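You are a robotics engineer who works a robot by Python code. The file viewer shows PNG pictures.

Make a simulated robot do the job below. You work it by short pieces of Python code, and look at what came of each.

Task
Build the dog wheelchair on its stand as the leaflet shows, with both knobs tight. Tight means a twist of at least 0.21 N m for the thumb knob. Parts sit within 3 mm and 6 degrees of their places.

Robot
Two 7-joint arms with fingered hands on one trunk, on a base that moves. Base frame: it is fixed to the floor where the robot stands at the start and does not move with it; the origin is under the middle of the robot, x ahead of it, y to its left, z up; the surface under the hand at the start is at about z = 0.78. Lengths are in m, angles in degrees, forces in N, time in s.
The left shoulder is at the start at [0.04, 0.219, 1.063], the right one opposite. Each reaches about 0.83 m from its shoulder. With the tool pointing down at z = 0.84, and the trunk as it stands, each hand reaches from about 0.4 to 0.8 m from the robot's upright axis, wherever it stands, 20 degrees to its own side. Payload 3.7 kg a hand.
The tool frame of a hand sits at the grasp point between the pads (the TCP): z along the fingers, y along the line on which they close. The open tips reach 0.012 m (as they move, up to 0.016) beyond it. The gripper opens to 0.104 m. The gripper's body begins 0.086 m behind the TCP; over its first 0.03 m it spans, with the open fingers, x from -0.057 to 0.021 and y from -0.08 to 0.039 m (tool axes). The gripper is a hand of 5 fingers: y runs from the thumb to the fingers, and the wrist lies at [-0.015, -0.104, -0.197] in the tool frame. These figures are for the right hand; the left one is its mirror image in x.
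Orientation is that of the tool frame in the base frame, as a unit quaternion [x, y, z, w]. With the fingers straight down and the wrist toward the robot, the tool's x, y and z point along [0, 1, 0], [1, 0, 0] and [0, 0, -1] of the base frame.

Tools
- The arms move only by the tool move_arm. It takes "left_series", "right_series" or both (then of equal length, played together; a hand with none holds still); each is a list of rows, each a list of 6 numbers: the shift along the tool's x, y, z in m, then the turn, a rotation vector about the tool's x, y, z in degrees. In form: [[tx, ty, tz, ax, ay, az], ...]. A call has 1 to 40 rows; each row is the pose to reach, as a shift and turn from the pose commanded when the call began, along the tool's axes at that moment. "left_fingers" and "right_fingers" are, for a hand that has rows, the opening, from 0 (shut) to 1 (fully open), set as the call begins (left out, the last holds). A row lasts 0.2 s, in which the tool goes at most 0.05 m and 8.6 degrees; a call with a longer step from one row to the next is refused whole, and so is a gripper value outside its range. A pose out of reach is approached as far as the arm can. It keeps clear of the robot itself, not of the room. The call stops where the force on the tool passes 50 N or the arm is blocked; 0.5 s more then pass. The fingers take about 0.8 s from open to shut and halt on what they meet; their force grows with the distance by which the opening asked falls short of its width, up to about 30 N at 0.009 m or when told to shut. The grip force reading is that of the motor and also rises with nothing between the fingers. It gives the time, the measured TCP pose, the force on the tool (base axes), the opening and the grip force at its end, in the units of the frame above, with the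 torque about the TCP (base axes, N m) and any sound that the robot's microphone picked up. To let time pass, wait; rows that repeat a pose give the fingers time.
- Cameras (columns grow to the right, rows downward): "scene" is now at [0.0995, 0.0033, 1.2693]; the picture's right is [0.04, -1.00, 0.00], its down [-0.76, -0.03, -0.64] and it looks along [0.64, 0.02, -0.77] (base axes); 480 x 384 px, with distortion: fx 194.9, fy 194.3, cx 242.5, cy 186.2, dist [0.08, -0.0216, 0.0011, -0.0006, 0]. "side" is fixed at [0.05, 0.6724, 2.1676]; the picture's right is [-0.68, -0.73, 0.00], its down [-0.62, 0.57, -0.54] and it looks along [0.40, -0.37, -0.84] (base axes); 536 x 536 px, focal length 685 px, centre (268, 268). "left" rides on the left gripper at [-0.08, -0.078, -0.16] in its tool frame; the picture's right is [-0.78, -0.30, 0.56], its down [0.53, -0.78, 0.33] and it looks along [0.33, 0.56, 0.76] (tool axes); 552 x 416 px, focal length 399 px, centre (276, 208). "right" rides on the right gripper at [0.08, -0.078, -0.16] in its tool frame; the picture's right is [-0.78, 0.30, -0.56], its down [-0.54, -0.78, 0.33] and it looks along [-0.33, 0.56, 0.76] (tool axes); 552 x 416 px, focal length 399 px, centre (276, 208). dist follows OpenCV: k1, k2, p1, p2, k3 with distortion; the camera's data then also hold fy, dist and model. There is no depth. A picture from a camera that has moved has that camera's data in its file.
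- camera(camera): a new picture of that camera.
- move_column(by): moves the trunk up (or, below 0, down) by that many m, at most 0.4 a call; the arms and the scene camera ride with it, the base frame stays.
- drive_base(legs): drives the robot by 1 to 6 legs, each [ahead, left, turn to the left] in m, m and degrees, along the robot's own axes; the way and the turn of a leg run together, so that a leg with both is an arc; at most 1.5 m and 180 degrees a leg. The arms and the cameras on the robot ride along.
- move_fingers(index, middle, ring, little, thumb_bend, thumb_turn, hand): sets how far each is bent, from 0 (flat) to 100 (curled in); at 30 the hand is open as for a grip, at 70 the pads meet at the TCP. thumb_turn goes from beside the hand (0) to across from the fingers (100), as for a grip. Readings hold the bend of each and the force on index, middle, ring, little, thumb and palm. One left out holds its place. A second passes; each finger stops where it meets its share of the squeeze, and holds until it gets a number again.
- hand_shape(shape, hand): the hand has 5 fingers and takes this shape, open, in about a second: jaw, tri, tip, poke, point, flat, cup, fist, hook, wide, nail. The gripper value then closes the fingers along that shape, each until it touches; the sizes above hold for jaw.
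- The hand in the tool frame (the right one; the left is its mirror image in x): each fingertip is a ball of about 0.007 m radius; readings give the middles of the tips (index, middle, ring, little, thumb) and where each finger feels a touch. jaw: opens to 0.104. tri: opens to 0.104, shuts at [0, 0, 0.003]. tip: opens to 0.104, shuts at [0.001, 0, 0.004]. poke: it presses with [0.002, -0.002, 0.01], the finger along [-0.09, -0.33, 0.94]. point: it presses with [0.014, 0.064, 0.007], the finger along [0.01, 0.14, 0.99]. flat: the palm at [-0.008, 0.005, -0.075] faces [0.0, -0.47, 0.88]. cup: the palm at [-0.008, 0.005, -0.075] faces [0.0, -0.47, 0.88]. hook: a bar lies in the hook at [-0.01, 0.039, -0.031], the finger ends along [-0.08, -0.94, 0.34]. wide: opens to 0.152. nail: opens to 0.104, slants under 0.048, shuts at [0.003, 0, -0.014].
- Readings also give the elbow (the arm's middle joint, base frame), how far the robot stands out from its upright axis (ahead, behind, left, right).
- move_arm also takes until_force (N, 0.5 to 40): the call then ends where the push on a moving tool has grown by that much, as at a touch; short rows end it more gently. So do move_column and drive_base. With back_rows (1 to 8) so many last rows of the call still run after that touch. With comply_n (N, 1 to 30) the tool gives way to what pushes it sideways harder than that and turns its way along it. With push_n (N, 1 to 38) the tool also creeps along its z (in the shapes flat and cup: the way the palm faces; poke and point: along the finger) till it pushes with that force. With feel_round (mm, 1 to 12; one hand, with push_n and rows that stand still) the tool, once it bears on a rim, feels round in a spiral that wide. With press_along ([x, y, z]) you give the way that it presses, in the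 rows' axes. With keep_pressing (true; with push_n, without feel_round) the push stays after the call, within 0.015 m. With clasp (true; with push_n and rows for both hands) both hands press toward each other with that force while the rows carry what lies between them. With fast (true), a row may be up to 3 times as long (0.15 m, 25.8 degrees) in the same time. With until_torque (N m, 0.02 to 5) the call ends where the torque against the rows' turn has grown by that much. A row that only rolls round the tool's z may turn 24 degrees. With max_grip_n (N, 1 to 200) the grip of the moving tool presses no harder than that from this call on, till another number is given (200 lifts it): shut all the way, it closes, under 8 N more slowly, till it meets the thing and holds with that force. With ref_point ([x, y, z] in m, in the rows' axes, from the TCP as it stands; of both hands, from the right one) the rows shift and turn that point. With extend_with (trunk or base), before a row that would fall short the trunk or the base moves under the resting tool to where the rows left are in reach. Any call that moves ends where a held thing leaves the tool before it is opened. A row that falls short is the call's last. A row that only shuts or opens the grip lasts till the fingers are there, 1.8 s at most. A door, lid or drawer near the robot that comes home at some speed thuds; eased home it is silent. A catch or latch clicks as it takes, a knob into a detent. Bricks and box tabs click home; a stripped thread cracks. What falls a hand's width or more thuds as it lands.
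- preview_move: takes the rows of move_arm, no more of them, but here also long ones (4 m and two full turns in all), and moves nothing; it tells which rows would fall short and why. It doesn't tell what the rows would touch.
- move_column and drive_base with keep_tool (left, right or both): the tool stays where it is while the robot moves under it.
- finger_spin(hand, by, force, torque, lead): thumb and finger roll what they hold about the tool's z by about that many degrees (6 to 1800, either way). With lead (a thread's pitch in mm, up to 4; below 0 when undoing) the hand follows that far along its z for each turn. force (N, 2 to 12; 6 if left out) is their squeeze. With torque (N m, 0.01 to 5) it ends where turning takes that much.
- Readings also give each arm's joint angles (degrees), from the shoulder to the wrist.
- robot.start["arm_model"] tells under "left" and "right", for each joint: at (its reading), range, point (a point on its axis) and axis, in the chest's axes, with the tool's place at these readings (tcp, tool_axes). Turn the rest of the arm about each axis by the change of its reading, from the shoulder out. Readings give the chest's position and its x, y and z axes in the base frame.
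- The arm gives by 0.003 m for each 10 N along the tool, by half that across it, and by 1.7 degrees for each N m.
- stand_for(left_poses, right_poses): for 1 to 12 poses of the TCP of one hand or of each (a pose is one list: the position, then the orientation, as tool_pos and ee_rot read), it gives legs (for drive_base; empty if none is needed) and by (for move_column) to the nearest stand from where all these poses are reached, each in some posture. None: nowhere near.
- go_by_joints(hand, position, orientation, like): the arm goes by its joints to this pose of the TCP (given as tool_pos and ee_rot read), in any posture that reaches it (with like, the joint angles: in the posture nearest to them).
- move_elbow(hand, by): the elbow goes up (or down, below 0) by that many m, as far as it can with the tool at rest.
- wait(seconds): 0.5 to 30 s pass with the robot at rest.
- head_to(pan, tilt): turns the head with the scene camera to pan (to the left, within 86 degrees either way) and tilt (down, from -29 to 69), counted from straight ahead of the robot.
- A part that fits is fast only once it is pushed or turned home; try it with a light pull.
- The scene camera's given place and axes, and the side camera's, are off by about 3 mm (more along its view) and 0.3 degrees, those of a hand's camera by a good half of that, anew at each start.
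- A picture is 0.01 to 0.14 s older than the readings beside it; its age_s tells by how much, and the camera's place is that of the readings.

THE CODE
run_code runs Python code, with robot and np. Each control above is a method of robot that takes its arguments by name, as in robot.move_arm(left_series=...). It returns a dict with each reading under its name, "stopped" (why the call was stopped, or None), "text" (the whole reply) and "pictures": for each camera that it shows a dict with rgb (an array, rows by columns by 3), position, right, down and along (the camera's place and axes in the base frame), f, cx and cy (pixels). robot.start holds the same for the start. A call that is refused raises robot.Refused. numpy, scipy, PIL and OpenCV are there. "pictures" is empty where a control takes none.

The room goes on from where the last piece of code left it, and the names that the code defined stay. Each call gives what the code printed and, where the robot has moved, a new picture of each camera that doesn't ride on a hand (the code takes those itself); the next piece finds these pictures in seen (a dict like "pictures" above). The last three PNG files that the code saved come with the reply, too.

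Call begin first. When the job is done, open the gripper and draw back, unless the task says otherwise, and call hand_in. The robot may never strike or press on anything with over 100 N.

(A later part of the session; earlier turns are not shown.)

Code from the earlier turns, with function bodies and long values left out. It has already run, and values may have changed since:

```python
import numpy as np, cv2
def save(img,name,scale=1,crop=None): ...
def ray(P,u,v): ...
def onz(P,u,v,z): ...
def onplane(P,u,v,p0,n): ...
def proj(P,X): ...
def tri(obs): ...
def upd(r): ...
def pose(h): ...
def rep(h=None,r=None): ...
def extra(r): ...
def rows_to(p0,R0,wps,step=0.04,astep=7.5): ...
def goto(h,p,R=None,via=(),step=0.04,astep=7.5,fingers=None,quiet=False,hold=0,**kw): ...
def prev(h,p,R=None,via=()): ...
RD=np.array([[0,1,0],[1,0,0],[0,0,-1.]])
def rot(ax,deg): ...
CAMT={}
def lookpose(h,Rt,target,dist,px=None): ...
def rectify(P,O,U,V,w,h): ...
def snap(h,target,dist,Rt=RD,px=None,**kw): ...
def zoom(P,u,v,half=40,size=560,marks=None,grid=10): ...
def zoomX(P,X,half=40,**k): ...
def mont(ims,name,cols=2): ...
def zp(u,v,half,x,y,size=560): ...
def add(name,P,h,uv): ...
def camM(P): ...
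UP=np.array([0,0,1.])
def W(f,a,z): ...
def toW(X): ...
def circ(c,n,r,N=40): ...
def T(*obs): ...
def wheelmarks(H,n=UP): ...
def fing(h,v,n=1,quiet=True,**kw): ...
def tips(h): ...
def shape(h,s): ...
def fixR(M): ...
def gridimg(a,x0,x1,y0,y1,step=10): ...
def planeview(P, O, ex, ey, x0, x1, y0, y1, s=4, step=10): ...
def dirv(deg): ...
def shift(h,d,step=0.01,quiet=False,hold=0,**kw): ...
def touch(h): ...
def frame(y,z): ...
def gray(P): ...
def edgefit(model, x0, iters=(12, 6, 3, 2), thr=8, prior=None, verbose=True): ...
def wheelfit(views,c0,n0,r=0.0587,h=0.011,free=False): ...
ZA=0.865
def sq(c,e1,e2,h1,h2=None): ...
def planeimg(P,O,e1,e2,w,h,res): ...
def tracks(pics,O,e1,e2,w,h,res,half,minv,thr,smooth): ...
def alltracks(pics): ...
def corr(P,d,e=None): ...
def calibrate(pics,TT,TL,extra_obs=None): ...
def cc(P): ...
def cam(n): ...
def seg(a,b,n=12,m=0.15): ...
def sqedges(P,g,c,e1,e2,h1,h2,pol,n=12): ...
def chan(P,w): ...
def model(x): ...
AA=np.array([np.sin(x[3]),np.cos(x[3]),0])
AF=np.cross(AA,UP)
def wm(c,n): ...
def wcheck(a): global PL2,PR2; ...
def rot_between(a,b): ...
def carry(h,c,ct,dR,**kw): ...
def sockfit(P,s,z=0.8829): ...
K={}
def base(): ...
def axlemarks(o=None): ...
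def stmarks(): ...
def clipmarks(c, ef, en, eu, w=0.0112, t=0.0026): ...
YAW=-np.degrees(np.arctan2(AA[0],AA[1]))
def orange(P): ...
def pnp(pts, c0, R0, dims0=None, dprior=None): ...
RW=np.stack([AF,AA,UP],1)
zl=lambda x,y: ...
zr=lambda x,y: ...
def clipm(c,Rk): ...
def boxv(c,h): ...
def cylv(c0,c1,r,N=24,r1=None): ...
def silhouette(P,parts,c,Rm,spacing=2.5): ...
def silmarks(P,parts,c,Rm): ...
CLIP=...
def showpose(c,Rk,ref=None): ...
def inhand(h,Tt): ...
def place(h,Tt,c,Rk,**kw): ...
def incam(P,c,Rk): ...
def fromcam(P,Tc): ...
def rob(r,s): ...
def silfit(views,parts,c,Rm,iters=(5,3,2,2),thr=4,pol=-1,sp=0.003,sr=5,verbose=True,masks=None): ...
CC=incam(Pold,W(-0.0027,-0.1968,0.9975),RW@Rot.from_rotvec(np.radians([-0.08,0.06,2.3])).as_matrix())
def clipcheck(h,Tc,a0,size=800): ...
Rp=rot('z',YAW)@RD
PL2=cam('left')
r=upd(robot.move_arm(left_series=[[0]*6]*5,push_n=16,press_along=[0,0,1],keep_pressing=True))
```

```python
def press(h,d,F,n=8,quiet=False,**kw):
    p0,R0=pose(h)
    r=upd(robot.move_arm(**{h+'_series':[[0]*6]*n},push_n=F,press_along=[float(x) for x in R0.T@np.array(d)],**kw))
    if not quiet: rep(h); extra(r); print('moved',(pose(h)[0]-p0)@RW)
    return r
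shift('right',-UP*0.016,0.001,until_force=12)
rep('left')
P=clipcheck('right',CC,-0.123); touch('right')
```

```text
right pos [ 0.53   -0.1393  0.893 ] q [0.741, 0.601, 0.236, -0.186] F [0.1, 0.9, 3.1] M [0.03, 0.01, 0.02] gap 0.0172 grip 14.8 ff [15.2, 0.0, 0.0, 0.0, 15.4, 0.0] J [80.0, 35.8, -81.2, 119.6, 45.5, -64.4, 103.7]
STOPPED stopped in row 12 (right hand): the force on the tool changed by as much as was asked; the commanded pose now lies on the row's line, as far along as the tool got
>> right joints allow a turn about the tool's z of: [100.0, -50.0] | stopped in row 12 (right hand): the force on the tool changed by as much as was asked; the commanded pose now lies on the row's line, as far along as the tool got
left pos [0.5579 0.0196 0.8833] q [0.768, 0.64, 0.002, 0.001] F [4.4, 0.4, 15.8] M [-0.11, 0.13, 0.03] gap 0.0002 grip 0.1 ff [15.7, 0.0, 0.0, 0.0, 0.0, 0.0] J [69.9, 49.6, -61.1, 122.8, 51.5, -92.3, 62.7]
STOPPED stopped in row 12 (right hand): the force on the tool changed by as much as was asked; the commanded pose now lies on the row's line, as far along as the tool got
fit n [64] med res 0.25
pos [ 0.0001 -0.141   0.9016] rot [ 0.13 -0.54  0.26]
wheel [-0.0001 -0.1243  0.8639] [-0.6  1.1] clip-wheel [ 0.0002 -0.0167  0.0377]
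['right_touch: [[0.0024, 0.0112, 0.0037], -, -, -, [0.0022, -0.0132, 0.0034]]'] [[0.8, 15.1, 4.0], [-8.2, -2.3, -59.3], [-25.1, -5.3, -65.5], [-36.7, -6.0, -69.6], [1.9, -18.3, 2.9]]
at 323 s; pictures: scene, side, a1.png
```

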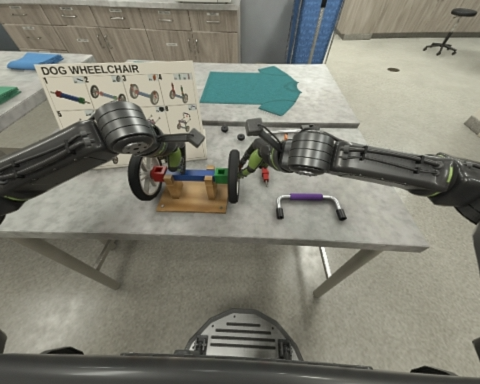

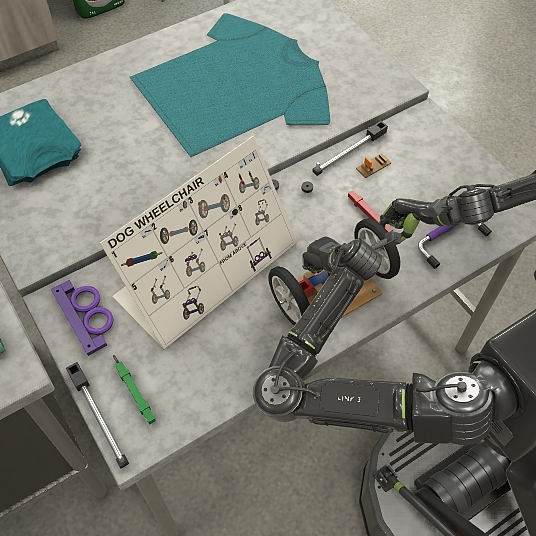

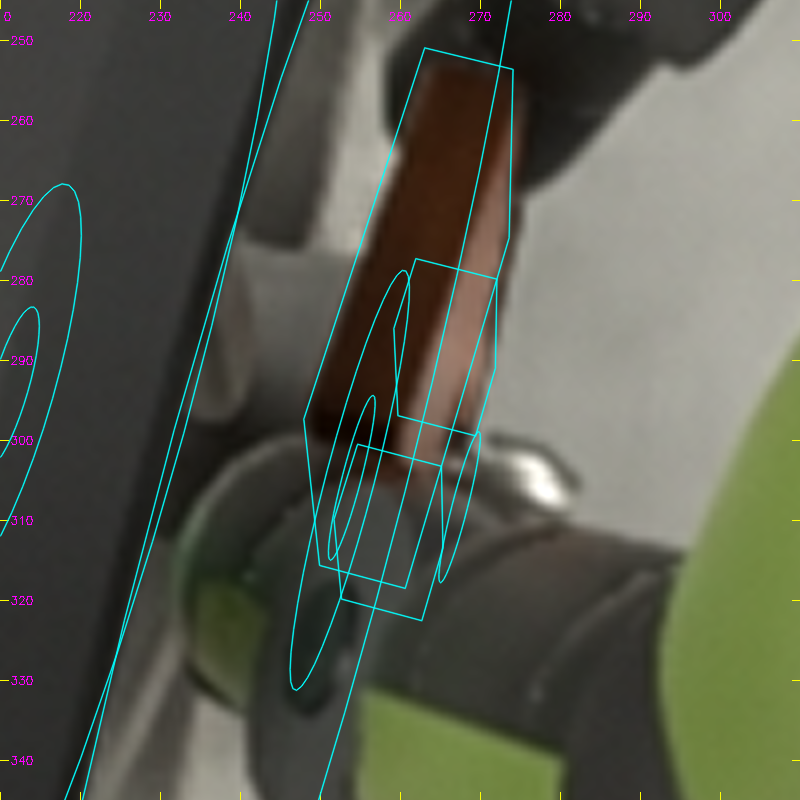

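```python
shift('right',UP*0.010,0.002,quiet=True)
shift('left',UP*0.03,0.005,quiet=True)
shift('right',-AA*0.035,0.006,quiet=True)
Pg=cam('right')
shift('left',UP*0.09,0.02,quiet=True)
shift('right',-AA*0.03+UP*0.12,0.02,quiet=True)
p0,R0=pose('right'); c,Rk=fromcam(cam('right'),CC)
Rl=rot('z',-45)@rot('x',-85)@RD
p=lookpose('left',Rl,c-UP*0.02,0.23,px=(400,220)); print(toW(p),Rl@CAMT['left'][1][:,2],toW(c))
prev('left',p,Rl)
save(zoomX(Pg,W(0,-0.139,ZA),25,size=900,grid=5),'a1.png')
```

```text
[ 0.0149 -0.1515  0.9581] [-0.1232 -0.9084 -0.3996] [ 0.0007 -0.205   1.0292]
every row is in reach
left fingertips at the last pose, as now bent (base frame): [[0.541, -0.155, 0.961], [0.574, -0.116, 0.954], [0.578, -0.107, 0.939], [0.582, -0.1, 0.928], [0.569, -0.121, 0.969]]
at 331 s; pictures: scene, side, a1.png
```

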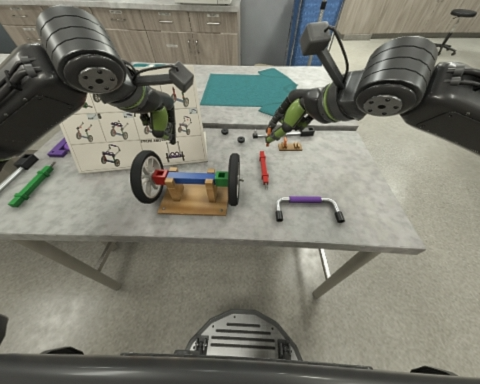

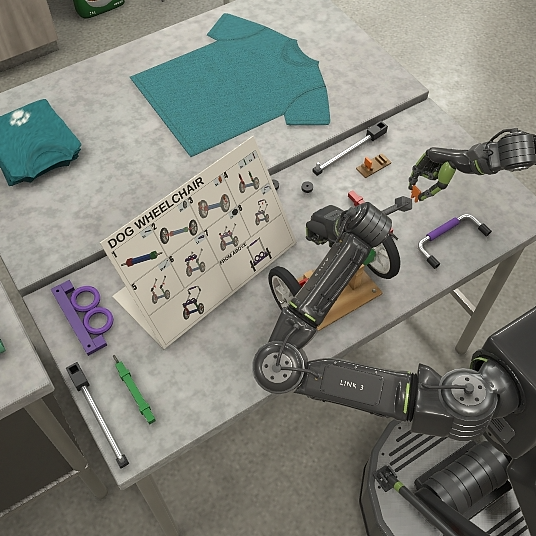

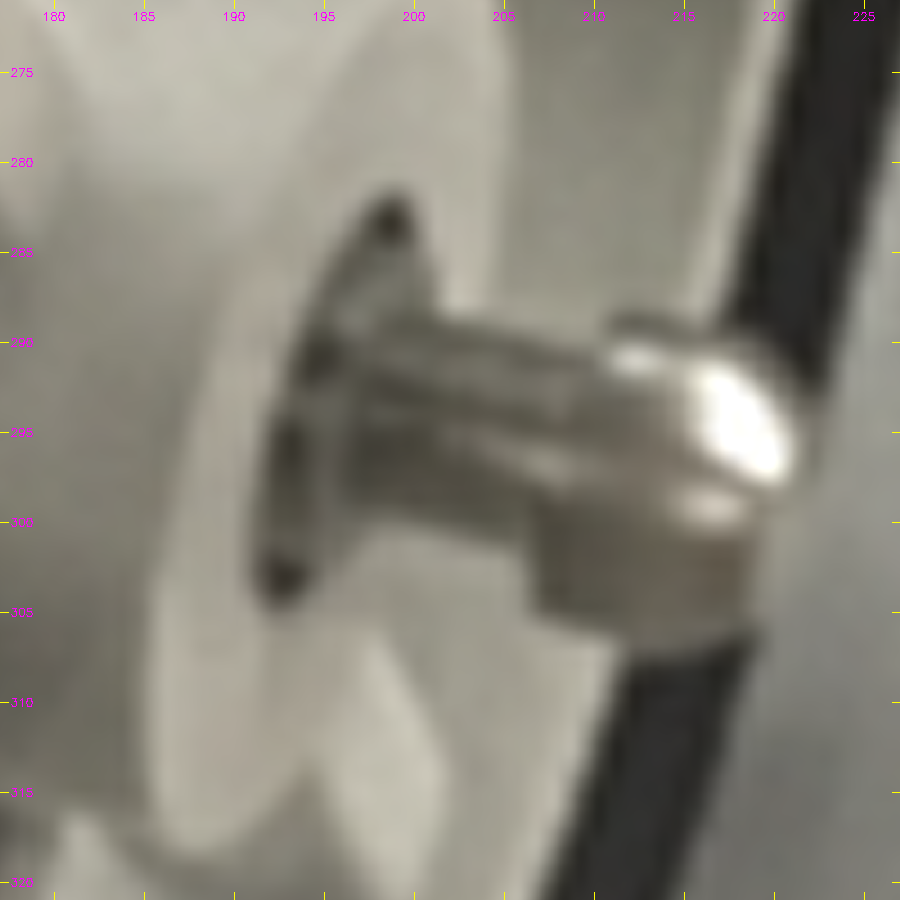

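```python
shift('right',UP*0.11-AA*0.02,0.02,quiet=True)
c,Rk=fromcam(cam('right'),CC)
p=lookpose('left',Rl,c-UP*0.02,0.24,px=(400,220)); print(toW(p))
goto('left',p,Rl,via=[(W(0,-0.02,1.08),Rl)],step=0.025)
PL2=cam('left'); PR2=cam('right')
c,Rk=fromcam(PR2,CC)
c,Rk=silfit([(PL2,orange(PL2))],CLIP,c,Rk,sp=0.0015,sr=1.0); showpose(c,Rk)
a=planeview(PL2,c+Rk[:,1]*0.0027,-Rk[:,0],-Rk[:,2],-20,20,-2,42,s=20,step=5)
save(a,'a1.png'); save(PL2,'a2.png',2)
```

```text
[ 0.0161 -0.1608  1.0715]
left pos [ 0.5402 -0.1604  1.072 ] q [0.68, 0.282, -0.624, 0.261] F [-0.1, 0.3, 1.2] M [-0.01, 0.02, 0.01] gap 0.0002 grip 0.0 ff [0.0, 0.0, 0.0, 0.1, 0.0, 0.1] J [57.1, 26.6, -33.7, 86.7, 117.5, -62.5, 36.6]
>> left joints allow a turn about the tool's z of: [100.0, -110.0]
sil n [80] med 0.24
pos [ 0.0003 -0.2249  1.1392] rot [-0.22  0.14  0.17]
at 337 s; pictures: scene, side, a1.png, a2.png
```

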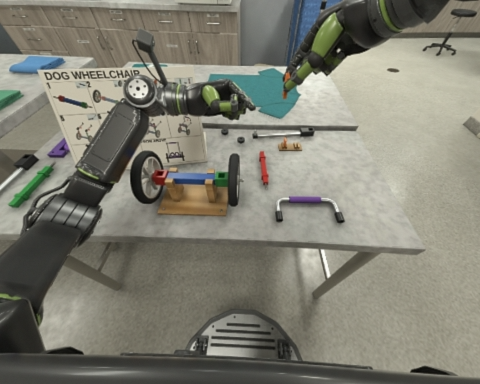

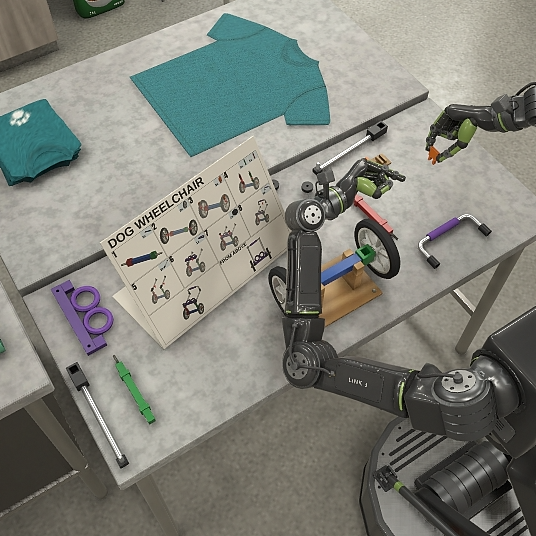

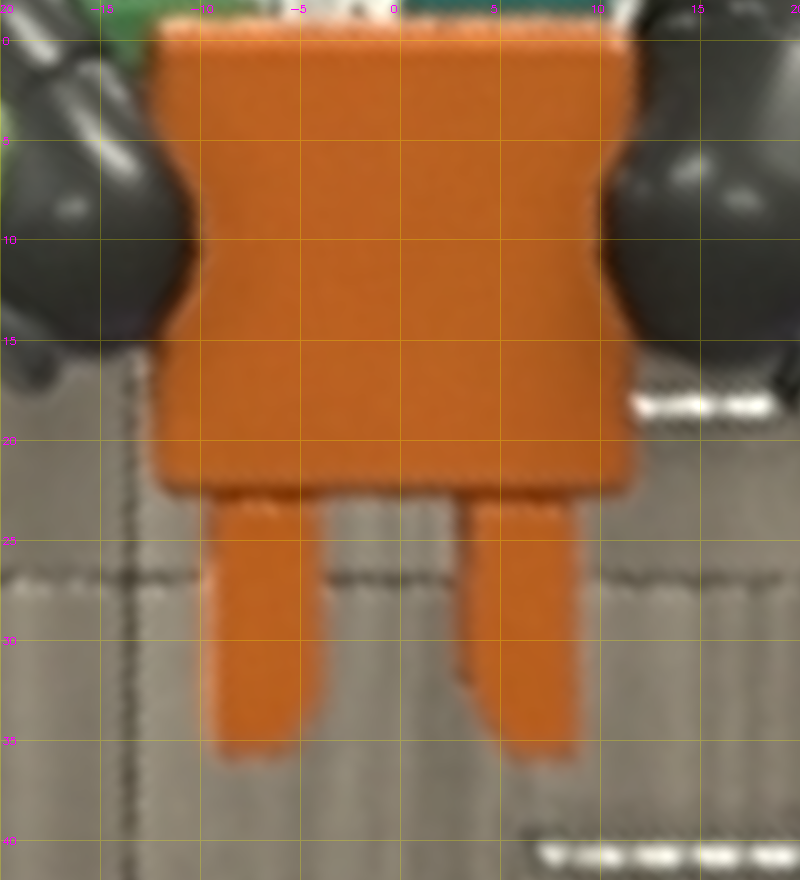

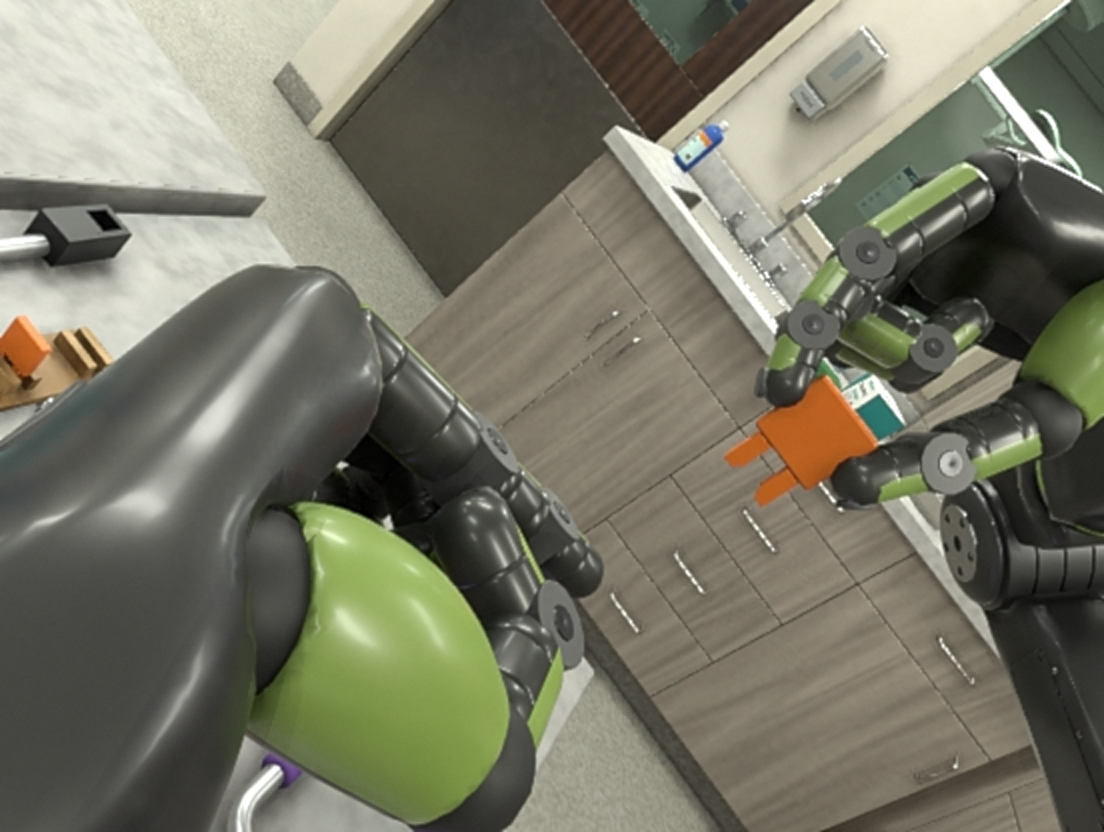

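```python
CC=incam(PR2,c,Rk)
goto('left',W(0,0.06,1.06),Rp,via=[(W(0,-0.02,1.08),Rl)],step=0.03,quiet=True)
def servo(h,Tc,ct,Rt=None,**kw):
    c,Rk=fromcam(cam(h),Tc); dR=np.eye(3) if Rt is None else Rt@Rk.T
    return carry(h,c,ct,dR,**kw)
servo('right',CC,W(0,-0.17,0.93),RW,step=0.025,quiet=True)
servo('right',CC,W(0,-0.155,0.909),RW,step=0.008,quiet=True)
servo('right',CC,W(0,-0.1415,0.908),None,step=0.003,quiet=True,until_force=3)
P=clipcheck('right',CC,-0.123)
```

```text
fit n [71] med res 0.24
pos [-0.0001 -0.1395  0.908 ] rot [ 0.13 -0.2  -0.21]
wheel [-0.0006 -0.1223  0.8652] [-0.8  1.3] clip-wheel [ 0.0005 -0.0172  0.0427]
at 347 s; pictures: scene, side, a1.png
```

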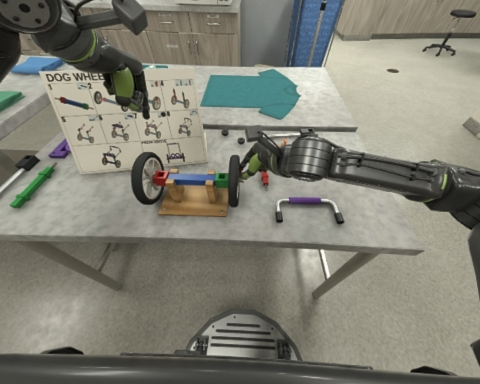

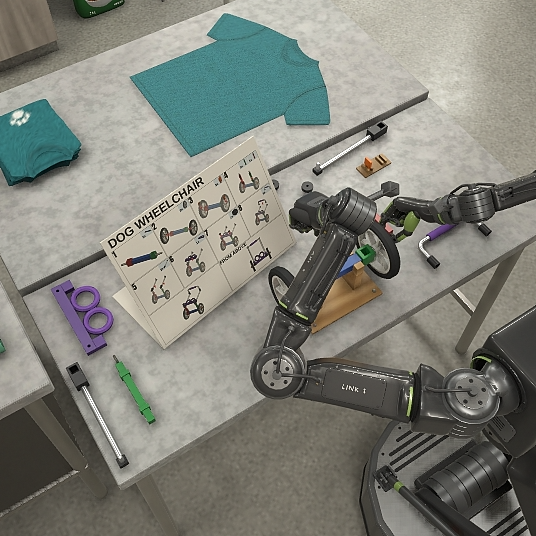

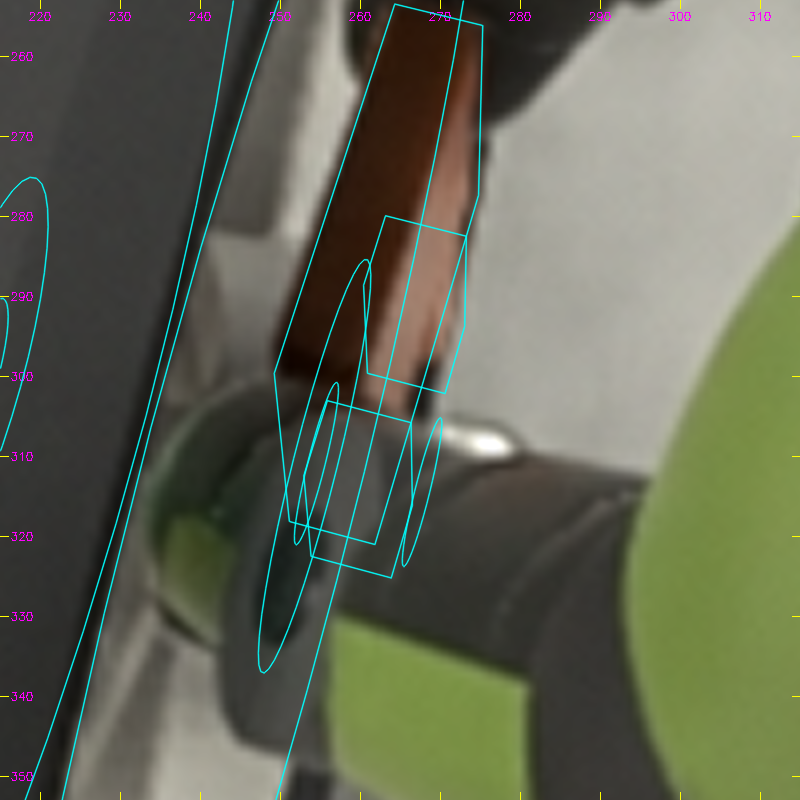

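```python
shift('right',-AA*0.0008-UP*0.001,0.002,quiet=True)
shift('right',-UP*0.017,0.001,until_force=2.5)
P=clipcheck('right',CC,-0.123)
```

```text
right pos [ 0.5291 -0.1407  0.8859] q [0.742, 0.598, 0.241, -0.183] F [0.4, 0.5, 1.1] M [-0.01, 0.0, 0.01] gap 0.0159 grip 15.2 ff [15.6, 0.0, 0.1, 0.0, 15.2, 0.0] J [75.3, 36.1, -81.0, 119.9, 40.4, -63.8, 104.1]
STOPPED stopped in row 16 (right hand): the force on the tool changed by as much as was asked; the commanded pose now lies on the row's line, as far along as the tool got
>> right joints allow a turn about the tool's z of: [100.0, -360.0] | stopped in row 16 (right hand): the force on the tool changed by as much as was asked; the commanded pose now lies on the row's line, as far along as the tool got
fit n [81] med res 0.28
pos [ 0.0002 -0.1408  0.8941] rot [ 0.04 -0.22 -0.23]
wheel [ 0.002  -0.1224  0.863 ] [-0.6  0.9] clip-wheel [-0.0017 -0.0185  0.0311]
at 351 s; pictures: scene, side, a1.png
```

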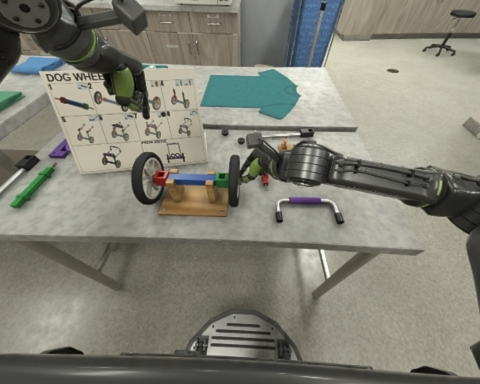

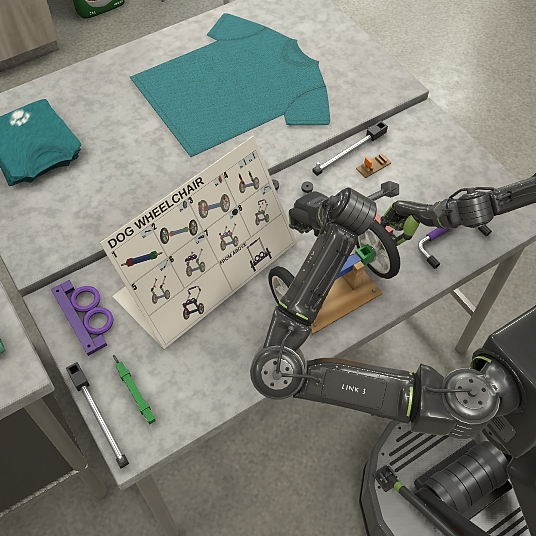

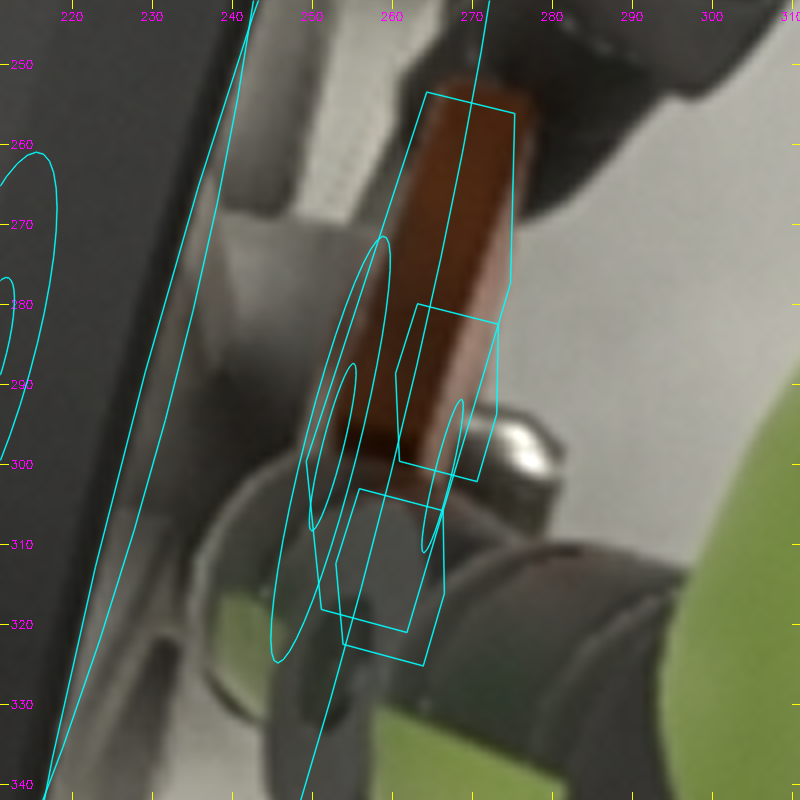

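```python
goto('left',W(0.0,0.02,0.90),Rp,step=0.02,via=[(W(0,0.02,1.0),Rp)],quiet=True)
shift('left',-UP*0.022,0.002,until_force=5,quiet=True)
press('left',-UP,10,n=4,keep_pressing=True)
shift('right',AA*0.0008+AF*0.0008-UP*0.0005,0.001)
P=clipcheck('right',CC,-0.123)
shift('right',-UP*0.010,0.001,until_force=8)
P=clipcheck('right',CC,-0.123)
```

```text
left pos [0.5575 0.0199 0.8867] q [0.765, 0.643, 0.002, 0.005] F [1.0, 3.9, 9.3] M [0.0, -0.04, 0.03] gap 0.0002 grip 0.1 ff [10.0, 0.0, 0.1, 0.1, 0.1, 0.0] J [70.7, 50.9, -65.6, 123.4, 50.0, -89.2, 65.2]
>> left joints allow a turn about the tool's z of: [220.0, -110.0]
moved [ 0.0003  0.0005 -0.0013]
right pos [ 0.5294 -0.1392  0.8843] q [0.742, 0.598, 0.241, -0.183] F [-0.7, 1.1, 0.0] M [0.02, 0.01, 0.0] gap 0.016 grip 14.8 ff [14.4, 0.0, 0.0, 0.0, 15.2, 0.0] J [74.9, 35.8, -81.2, 119.4, 40.0, -63.4, 104.0]
>> right joints allow a turn about the tool's z of: [100.0, -360.0]
fit n [77] med res 0.27
pos [ 0.0009 -0.1412  0.8923] rot [ 0.1  -0.26 -0.17]
wheel [ 0.0013 -0.1238  0.8639] [-0.8  1.1] clip-wheel [-0.0004 -0.0174  0.0284]
right pos [ 0.5292 -0.1388  0.8838] q [0.74, 0.6, 0.243, -0.183] F [-0.5, 0.1, 2.5] M [0.02, -0.02, 0.01] gap 0.0166 grip 14.9 ff [14.8, 0.0, 0.0, 0.0, 16.1, 0.0] J [74.4, 35.9, -81.1, 119.5, 39.2, -63.0, 104.0]
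STOPPED stopped in row 10 (right hand): the force on the tool changed by as much as was asked; the commanded pose now lies on the row's line, as far along as the tool got
>> right joints allow a turn about the tool's z of: [100.0, -360.0] | heard: snap | stopped in row 10 (right hand): the force on the tool changed by as much as was asked; the commanded pose now lies on the row's line, as far along as the tool got
fit n [76] med res 0.3
pos [ 0.0006 -0.141   0.8926] rot [ 0.3  -0.72 -0.02]
wheel [ 0.002  -0.1239  0.8638] [-0.7  0.9] clip-wheel [-0.0014 -0.017   0.0288]
at 360 s; pictures: scene, side, a1.png
```

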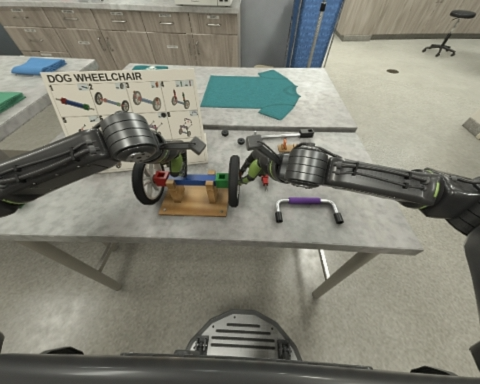

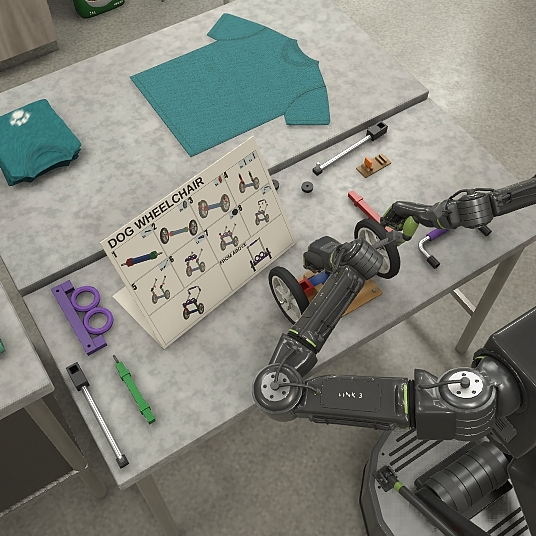

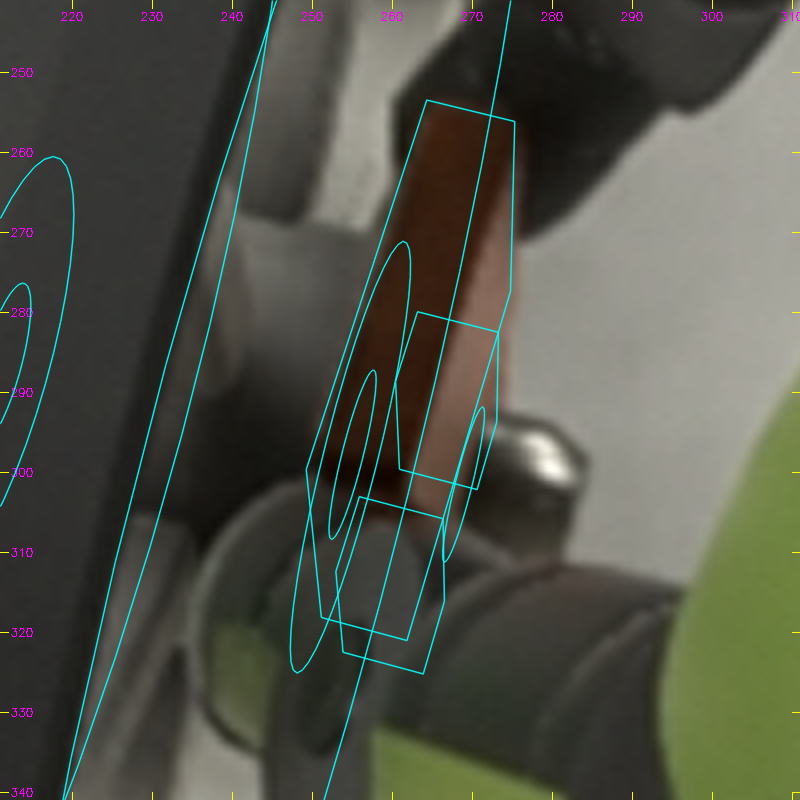

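```python
shift('right',UP*0.005,0.0007,until_force=4.5)
shift('right',-UP*0.0005,0.001,quiet=True)
fing('right',0.36,n=2,quiet=False)
shift('right',-AA*0.035+UP*0.012,0.005,until_force=3)
shift('left',UP*0.12,0.015,quiet=True)
P=cam('right'); save(zoomX(P,W(0,-0.14,0.878),50,size=800),'a1.png')
cw,n=wheelfit([P],W(0,-0.123,ZA),AA,r=0.0591,h=0.0098); print(toW(cw))
c,Rk=silfit([(P,orange(P))],CLIP,cw-AA*0.017+UP*0.027,RW,sp=0.0015,sr=3); showpose(c,Rk)
```

```text
right pos [ 0.53   -0.1398  0.8887] q [0.742, 0.599, 0.239, -0.185] F [0.0, -0.1, -1.5] M [-0.01, -0.01, -0.03] gap 0.0161 grip 15.1 ff [15.4, 0.1, 0.0, 0.0, 15.3, 0.1] J [74.9, 35.9, -80.6, 119.5, 40.7, -63.6, 103.7]
>> right joints allow a turn about the tool's z of: [100.0, -360.0] | heard: pop
right pos [ 0.5291 -0.1388  0.8877] q [0.742, 0.599, 0.239, -0.185] F [0.8, -0.4, -0.3] M [-0.01, -0.02, 0.01] gap 0.0357 grip 0.1 ff [0.0, 0.0, 0.0, 0.1, 0.1, 0.1] J [74.8, 35.9, -80.7, 119.4, 40.5, -63.4, 103.6]
>> right joints allow a turn about the tool's z of: [100.0, -360.0]
right pos [ 0.5249 -0.173   0.8986] q [0.742, 0.599, 0.24, -0.185] F [-0.4, 0.7, -0.3] M [0.01, 0.03, -0.04] gap 0.0357 grip 0.2 ff [0.1, 0.1, 0.0, 0.1, 0.0, 0.0] J [75.6, 42.3, -78.9, 121.9, 44.9, -61.4, 99.9]
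>> right joints allow a turn about the tool's z of: [100.0, -40.0] | heard: thud, thud
fit n [117] med res 0.23
[-0.0006 -0.123   0.8644]
sil n [0] med 0.0
pos [-0.0006 -0.14    0.8914] rot [0. 0. 0.]
at 370 s; pictures: scene, side, a1.png
```

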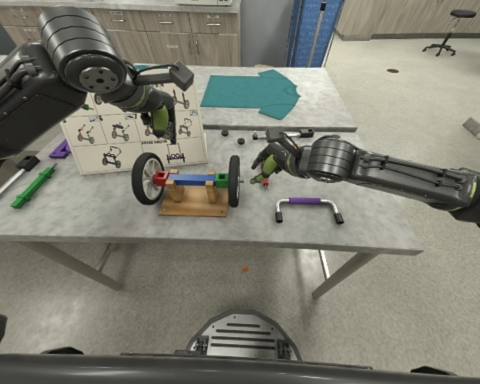

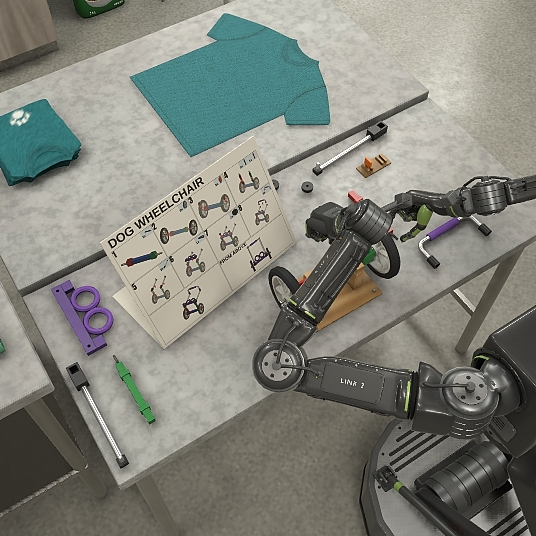

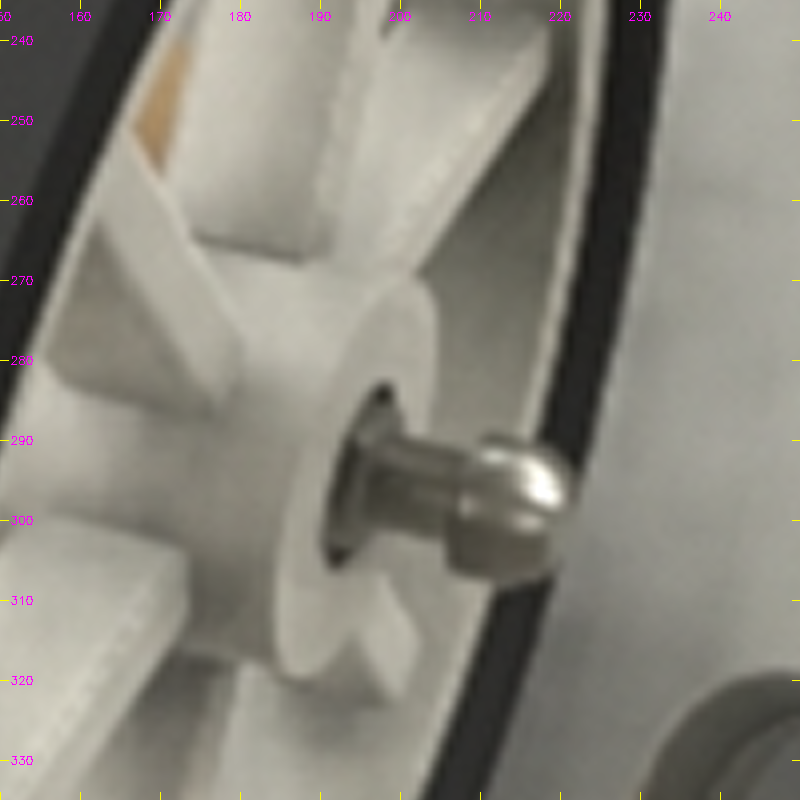

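```python
Sc=seen['scene']; print(onz(Sc,245,269,0.003), toW(onz(Sc,245,269,0.003)))
print('table edge',toW(onz(Sc,240,245,0.78)),toW(onz(Sc,30,237,0.78)),toW(onz(Sc,420,253,0.78)))
save(zoom(Sc,245,269,20,size=500),'a2.png')
Rc=rot('z',-8)@rot('x',35)@RD
pc=np.array([K['a'][0],K['a'][1],0.8125])-Rc@np.array([0,0,0.0033])
goto('right',pc+UP*0.10,Rc,step=0.03,via=[(pose('right')[0]-AA*0.04+UP*0.06,None)])
goto('right',pc+UP*0.035,Rc,step=0.015)
P=cam('right')
Rka=np.stack([dirv(-8),dirv(82),UP],1)
c,Rk=silfit([(P,orange(P))],CLIP[:1],K['a'],Rka,sp=0.001,sr=1,iters=(3,2)); print(c-K['a'])
save(zoomX(P,K['a'],70,size=800,marks=silmarks(P,CLIP,K['a'],Rka)),'a1.png')
```

```text
[ 0.5526 -0.16    0.003 ] [ 0.0279 -0.1577  0.003 ]
table edge [-0.1537 -0.1424  0.78  ] [-0.1441  0.4114  0.78  ] [-0.1493 -0.5972  0.78  ]
right pos [ 0.7549 -0.3434  0.9176] q [0.72, 0.626, 0.227, -0.197] F [-0.3, -0.4, -0.2] M [0.01, -0.02, -0.02] gap 0.0357 grip 0.1 ff [0.0, 0.1, 0.1, 0.0, 0.1, 0.1] J [82.3, 22.3, -66.8, 38.5, 94.0, -53.1, 16.5]
>> right joints allow a turn about the tool's z of: [50.0, -20.0]
right pos [ 0.7516 -0.342   0.85  ] q [0.72, 0.626, 0.226, -0.197] F [-0.6, -0.1, -0.3] M [0.01, 0.04, 0.01] gap 0.0357 grip 0.0 ff [0.0, 0.1, 0.0, 0.0, 0.1, 0.1] J [76.6, 22.0, -68.9, 37.9, 96.4, -46.7, 12.8]
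>> right joints allow a turn about the tool's z of: [50.0, -20.0]
sil n [30] med 0.27
[-0.0009  0.0001 -0.0003]
at 375 s; pictures: scene, side, a2.png, a1.png
```

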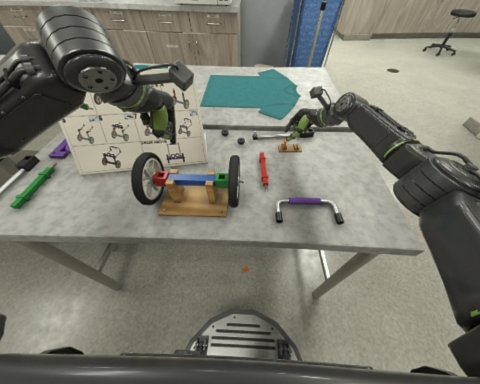

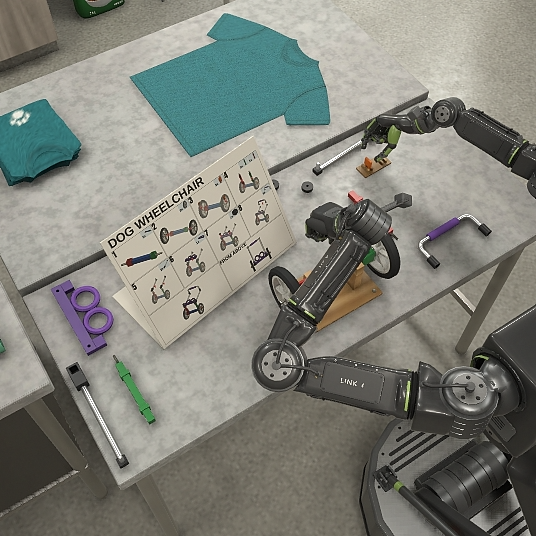

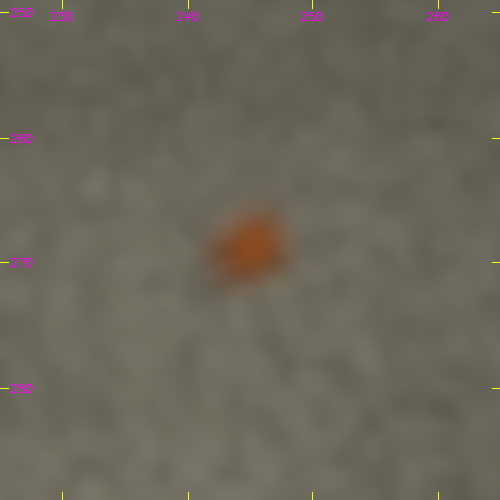

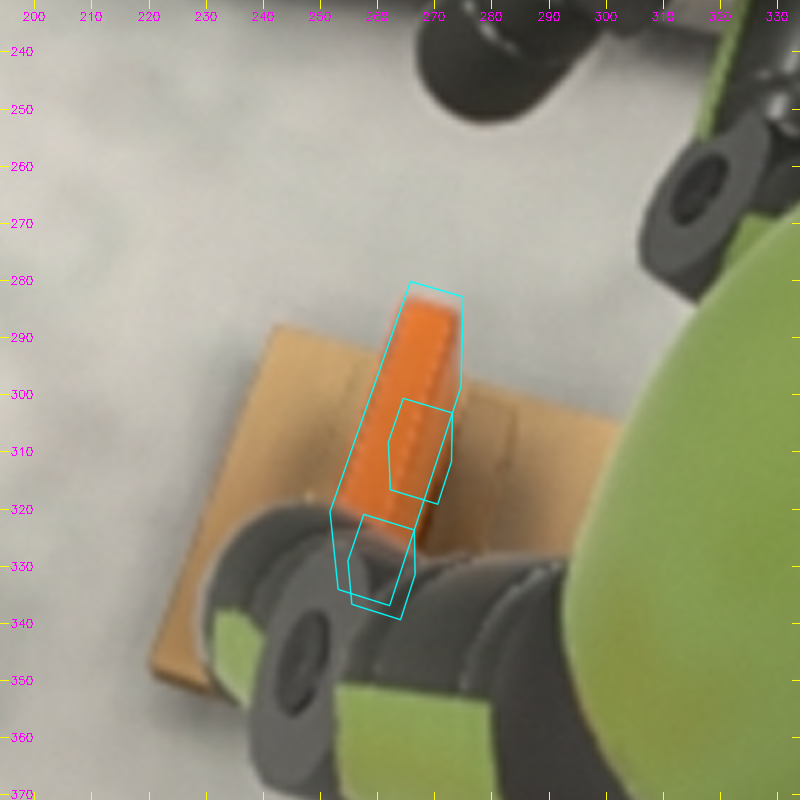

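```python
ca=K['a']+np.array([-0.0009,0,0])
servo('right',CC,ca+UP*0.012+dirv(-8)*0.0,Rka,step=0.006,quiet=True,until_force=3)
servo('right',CC,ca,Rka,step=0.004,until_force=3)
fing('right',0.27)
P=cam('right'); p0,R0=pose('right'); tp=p0+tips('right')@R0.T
print([(tp[i]-ca)@Rka for i in (0,4)])
c,Rk=silfit([(P,orange(P))],CLIP[:1],ca,Rka,sp=0.001,sr=1,iters=(3,2)); c2_,_=fromcam(P,CC); print((c-c2_)@Rka)
save(zoomX(P,ca,50,size=800,marks=silmarks(P,CLIP,*fromcam(P,CC))),'a1.png')
```

```text
right pos [ 0.7549 -0.3419  0.8118] q [0.731, 0.614, 0.233, -0.187] F [-0.5, 0.1, 0.8] M [-0.02, 0.0, 0.03] gap 0.0357 grip 0.1 ff [0.0, 0.0, 0.1, 0.0, 0.1, 0.1] J [72.8, 20.4, -68.0, 35.6, 95.3, -42.1, 11.6]
>> right joints allow a turn about the tool's z of: [50.0, -10.0]
[array([ 0.0185,  0.0002, -0.0111]), array([-0.0158,  0.0002, -0.0114])]
sil n [28] med 0.31
[-0.0014 -0.0004  0.0005]
at 379 s; pictures: scene, side, a1.png
```

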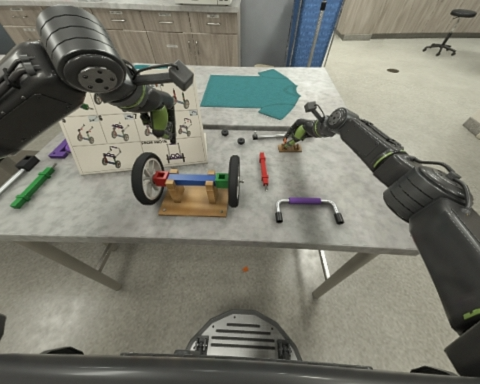

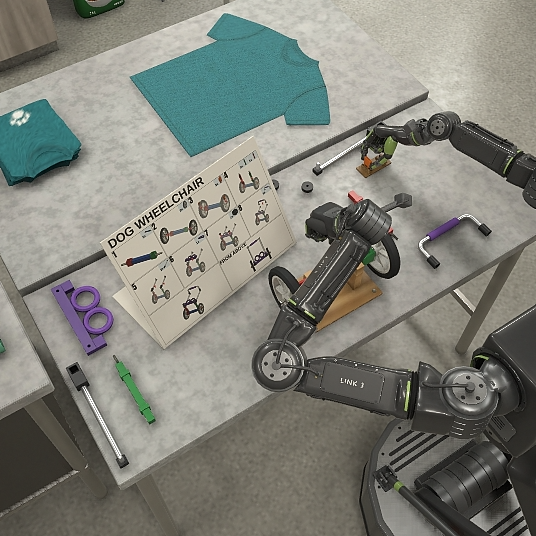

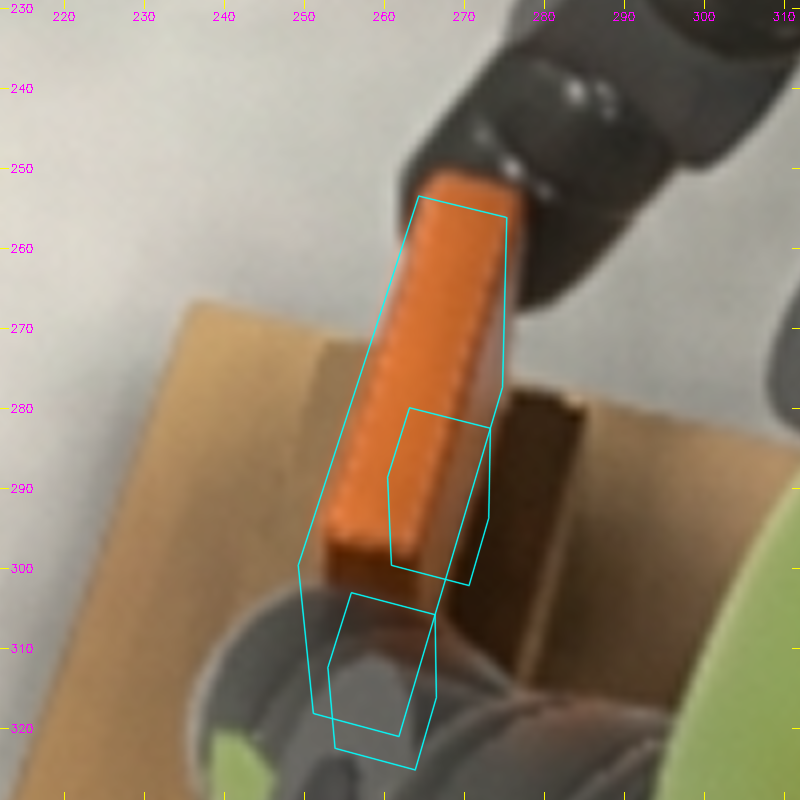

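```python
shift('right',UP*0.0025-dirv(82)*0.0005,0.002,quiet=True)
fing('right',0,quiet=False,max_grip_n=15); touch('right')
shift('right',UP*0.016,0.002,until_force=4,quiet=True)
shift('right',UP*0.05,0.012,quiet=True); touch('right')
goto('right',W(0,-0.22,1.08),rot('z',YAW-1)@rot('x',35)@RD,via=[([0.70,-0.33,0.97],None)],step=0.03,quiet=True)
c,Rk=fromcam(cam('right'),CC)
Rl=rot('z',-45)@rot('x',-75)@RD
p=lookpose('left',Rl,c-UP*0.02,0.26,px=(400,220)); print(toW(p))
goto('left',p,Rl,via=[(W(0,-0.02,1.08),Rl)],step=0.025,quiet=True)
PL2=cam('left'); PR2=cam('right')
c,Rk=fromcam(PR2,CC)
c,Rk=silfit([(PL2,orange(PL2)),(PR2,orange(PR2))],CLIP,c,Rk,sp=0.0015,sr=2.0,iters=(4,3,2,2)); showpose(c,Rk)
mont([zoomX(PL2,c-UP*0.018,45,marks=silmarks(PL2,CLIP,c,Rk)),zoom(PR2,268,280,45,marks=silmarks(PR2,CLIP,c,Rk))],'a1.png')
```

```text
right pos [ 0.7558 -0.3417  0.8147] q [0.731, 0.613, 0.233, -0.187] F [-0.3, 0.7, -0.1] M [0.02, 0.03, -0.01] gap 0.0198 grip 15.3 ff [13.5, 0.0, 0.0, 0.1, 13.4, 0.1] J [73.1, 20.7, -68.1, 36.2, 95.0, -42.3, 12.2]
>> right joints allow a turn about the tool's z of: [50.0, -10.0]
['right_touch: [[-0.0001, 0.0118, 0.0044], -, -, -, [0.0004, -0.0114, 0.0024]]'] [[0.0, 15.5, 3.6], [-7.6, -3.5, -55.4], [-25.2, -7.2, -61.6], [-36.0, -7.2, -68.6], [0.2, -17.0, 3.2]]
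['right_touch: [[0.0002, 0.0124, 0.0046], -, -, -, [0.0004, -0.0123, 0.0036]]'] [[0.0, 15.5, 3.6], [-8.0, -2.4, -57.6], [-24.9, -5.7, -64.5], [-37.0, -7.3, -69.7], [0.2, -17.0, 3.2]]
[ 0.0171 -0.1322  1.0359]
sil n [72, 34] med 0.26
pos [-0.0029 -0.2192  1.088 ] rot [-0.25  0.    1.89]
at 391 s; pictures: scene, side, a1.png
```

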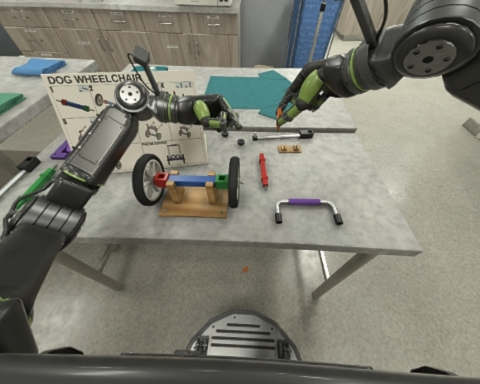

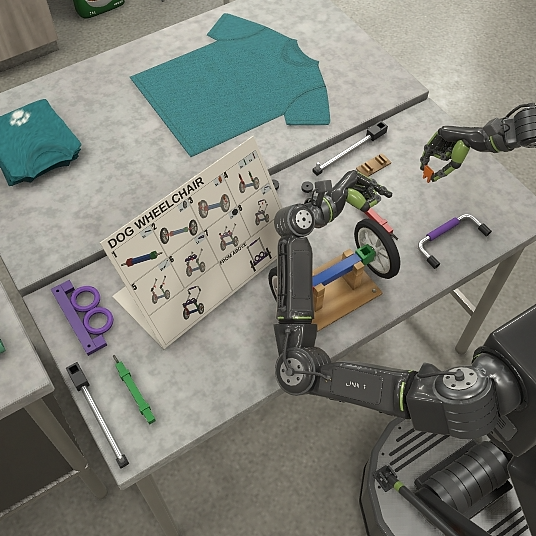

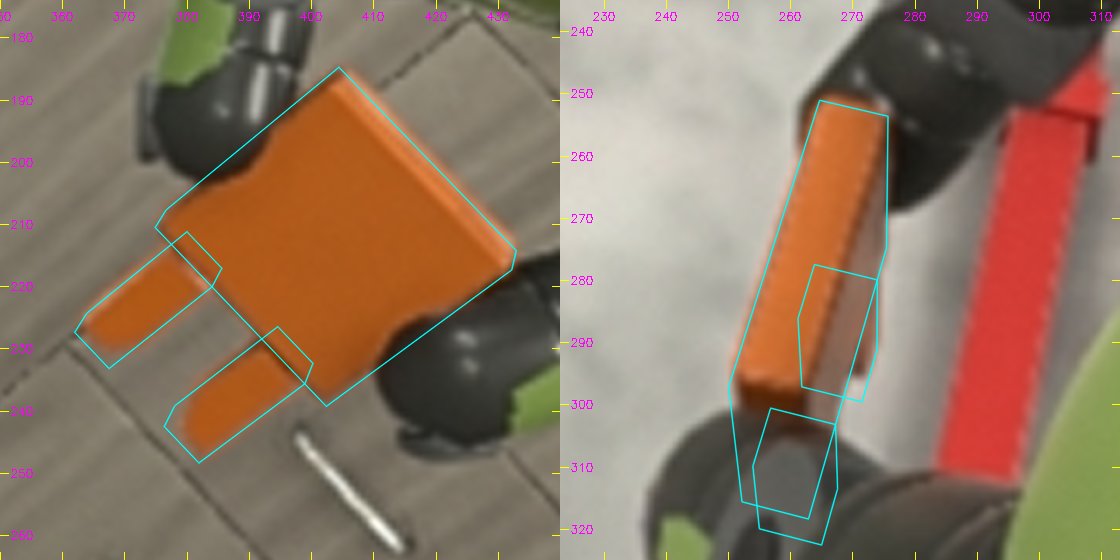

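```python
CC=incam(PR2,c,Rk)
goto('left',W(0,0.02,1.0),Rp,via=[(W(0,-0.02,1.08),Rl)],step=0.03,quiet=True)
goto('left',W(0.0,0.02,0.90),Rp,step=0.02,quiet=True)
shift('left',-UP*0.022,0.002,until_force=5,quiet=True)
press('left',-UP,9,n=4,keep_pressing=True)
servo('right',CC,W(0,-0.175,0.93),RW,step=0.025,quiet=True)
servo('right',CC,W(0,-0.155,0.909),RW,step=0.008,quiet=True)
P=clipcheck('right',CC,-0.123)
servo('right',CC,W(0,-0.1415,0.908),None,step=0.003,quiet=True,until_force=3)
P=clipcheck('right',CC,-0.123)
```

```text
left pos [0.5574 0.0201 0.8884] q [0.766, 0.643, 0.004, 0.005] F [2.0, -0.1, 7.9] M [-0.04, -0.02, 0.01] gap 0.0002 grip 0.0 ff [8.5, 0.1, 0.0, 0.0, 0.0, 0.0] J [70.6, 51.5, -66.0, 123.7, 49.8, -88.5, 65.3]
>> left joints allow a turn about the tool's z of: [220.0, -110.0]
moved [ 0.0004 -0.0009  0.0004]
fit n [113] med res 0.27
pos [-0.0015 -0.1531  0.9093] rot [-0.33  0.26  0.01]
wheel [ 0.0009 -0.1216  0.8634] [-0.3  0.8] clip-wheel [-0.0023 -0.0314  0.0459]
fit n [74] med res 0.25
pos [-0.0002 -0.1425  0.909 ] rot [-0.3   0.24 -0.  ]
wheel [-0.0007 -0.1232  0.8639] [-0.7  1.2] clip-wheel [ 0.0005 -0.0193  0.0451]
at 405 s; pictures: scene, side, a1.png
```

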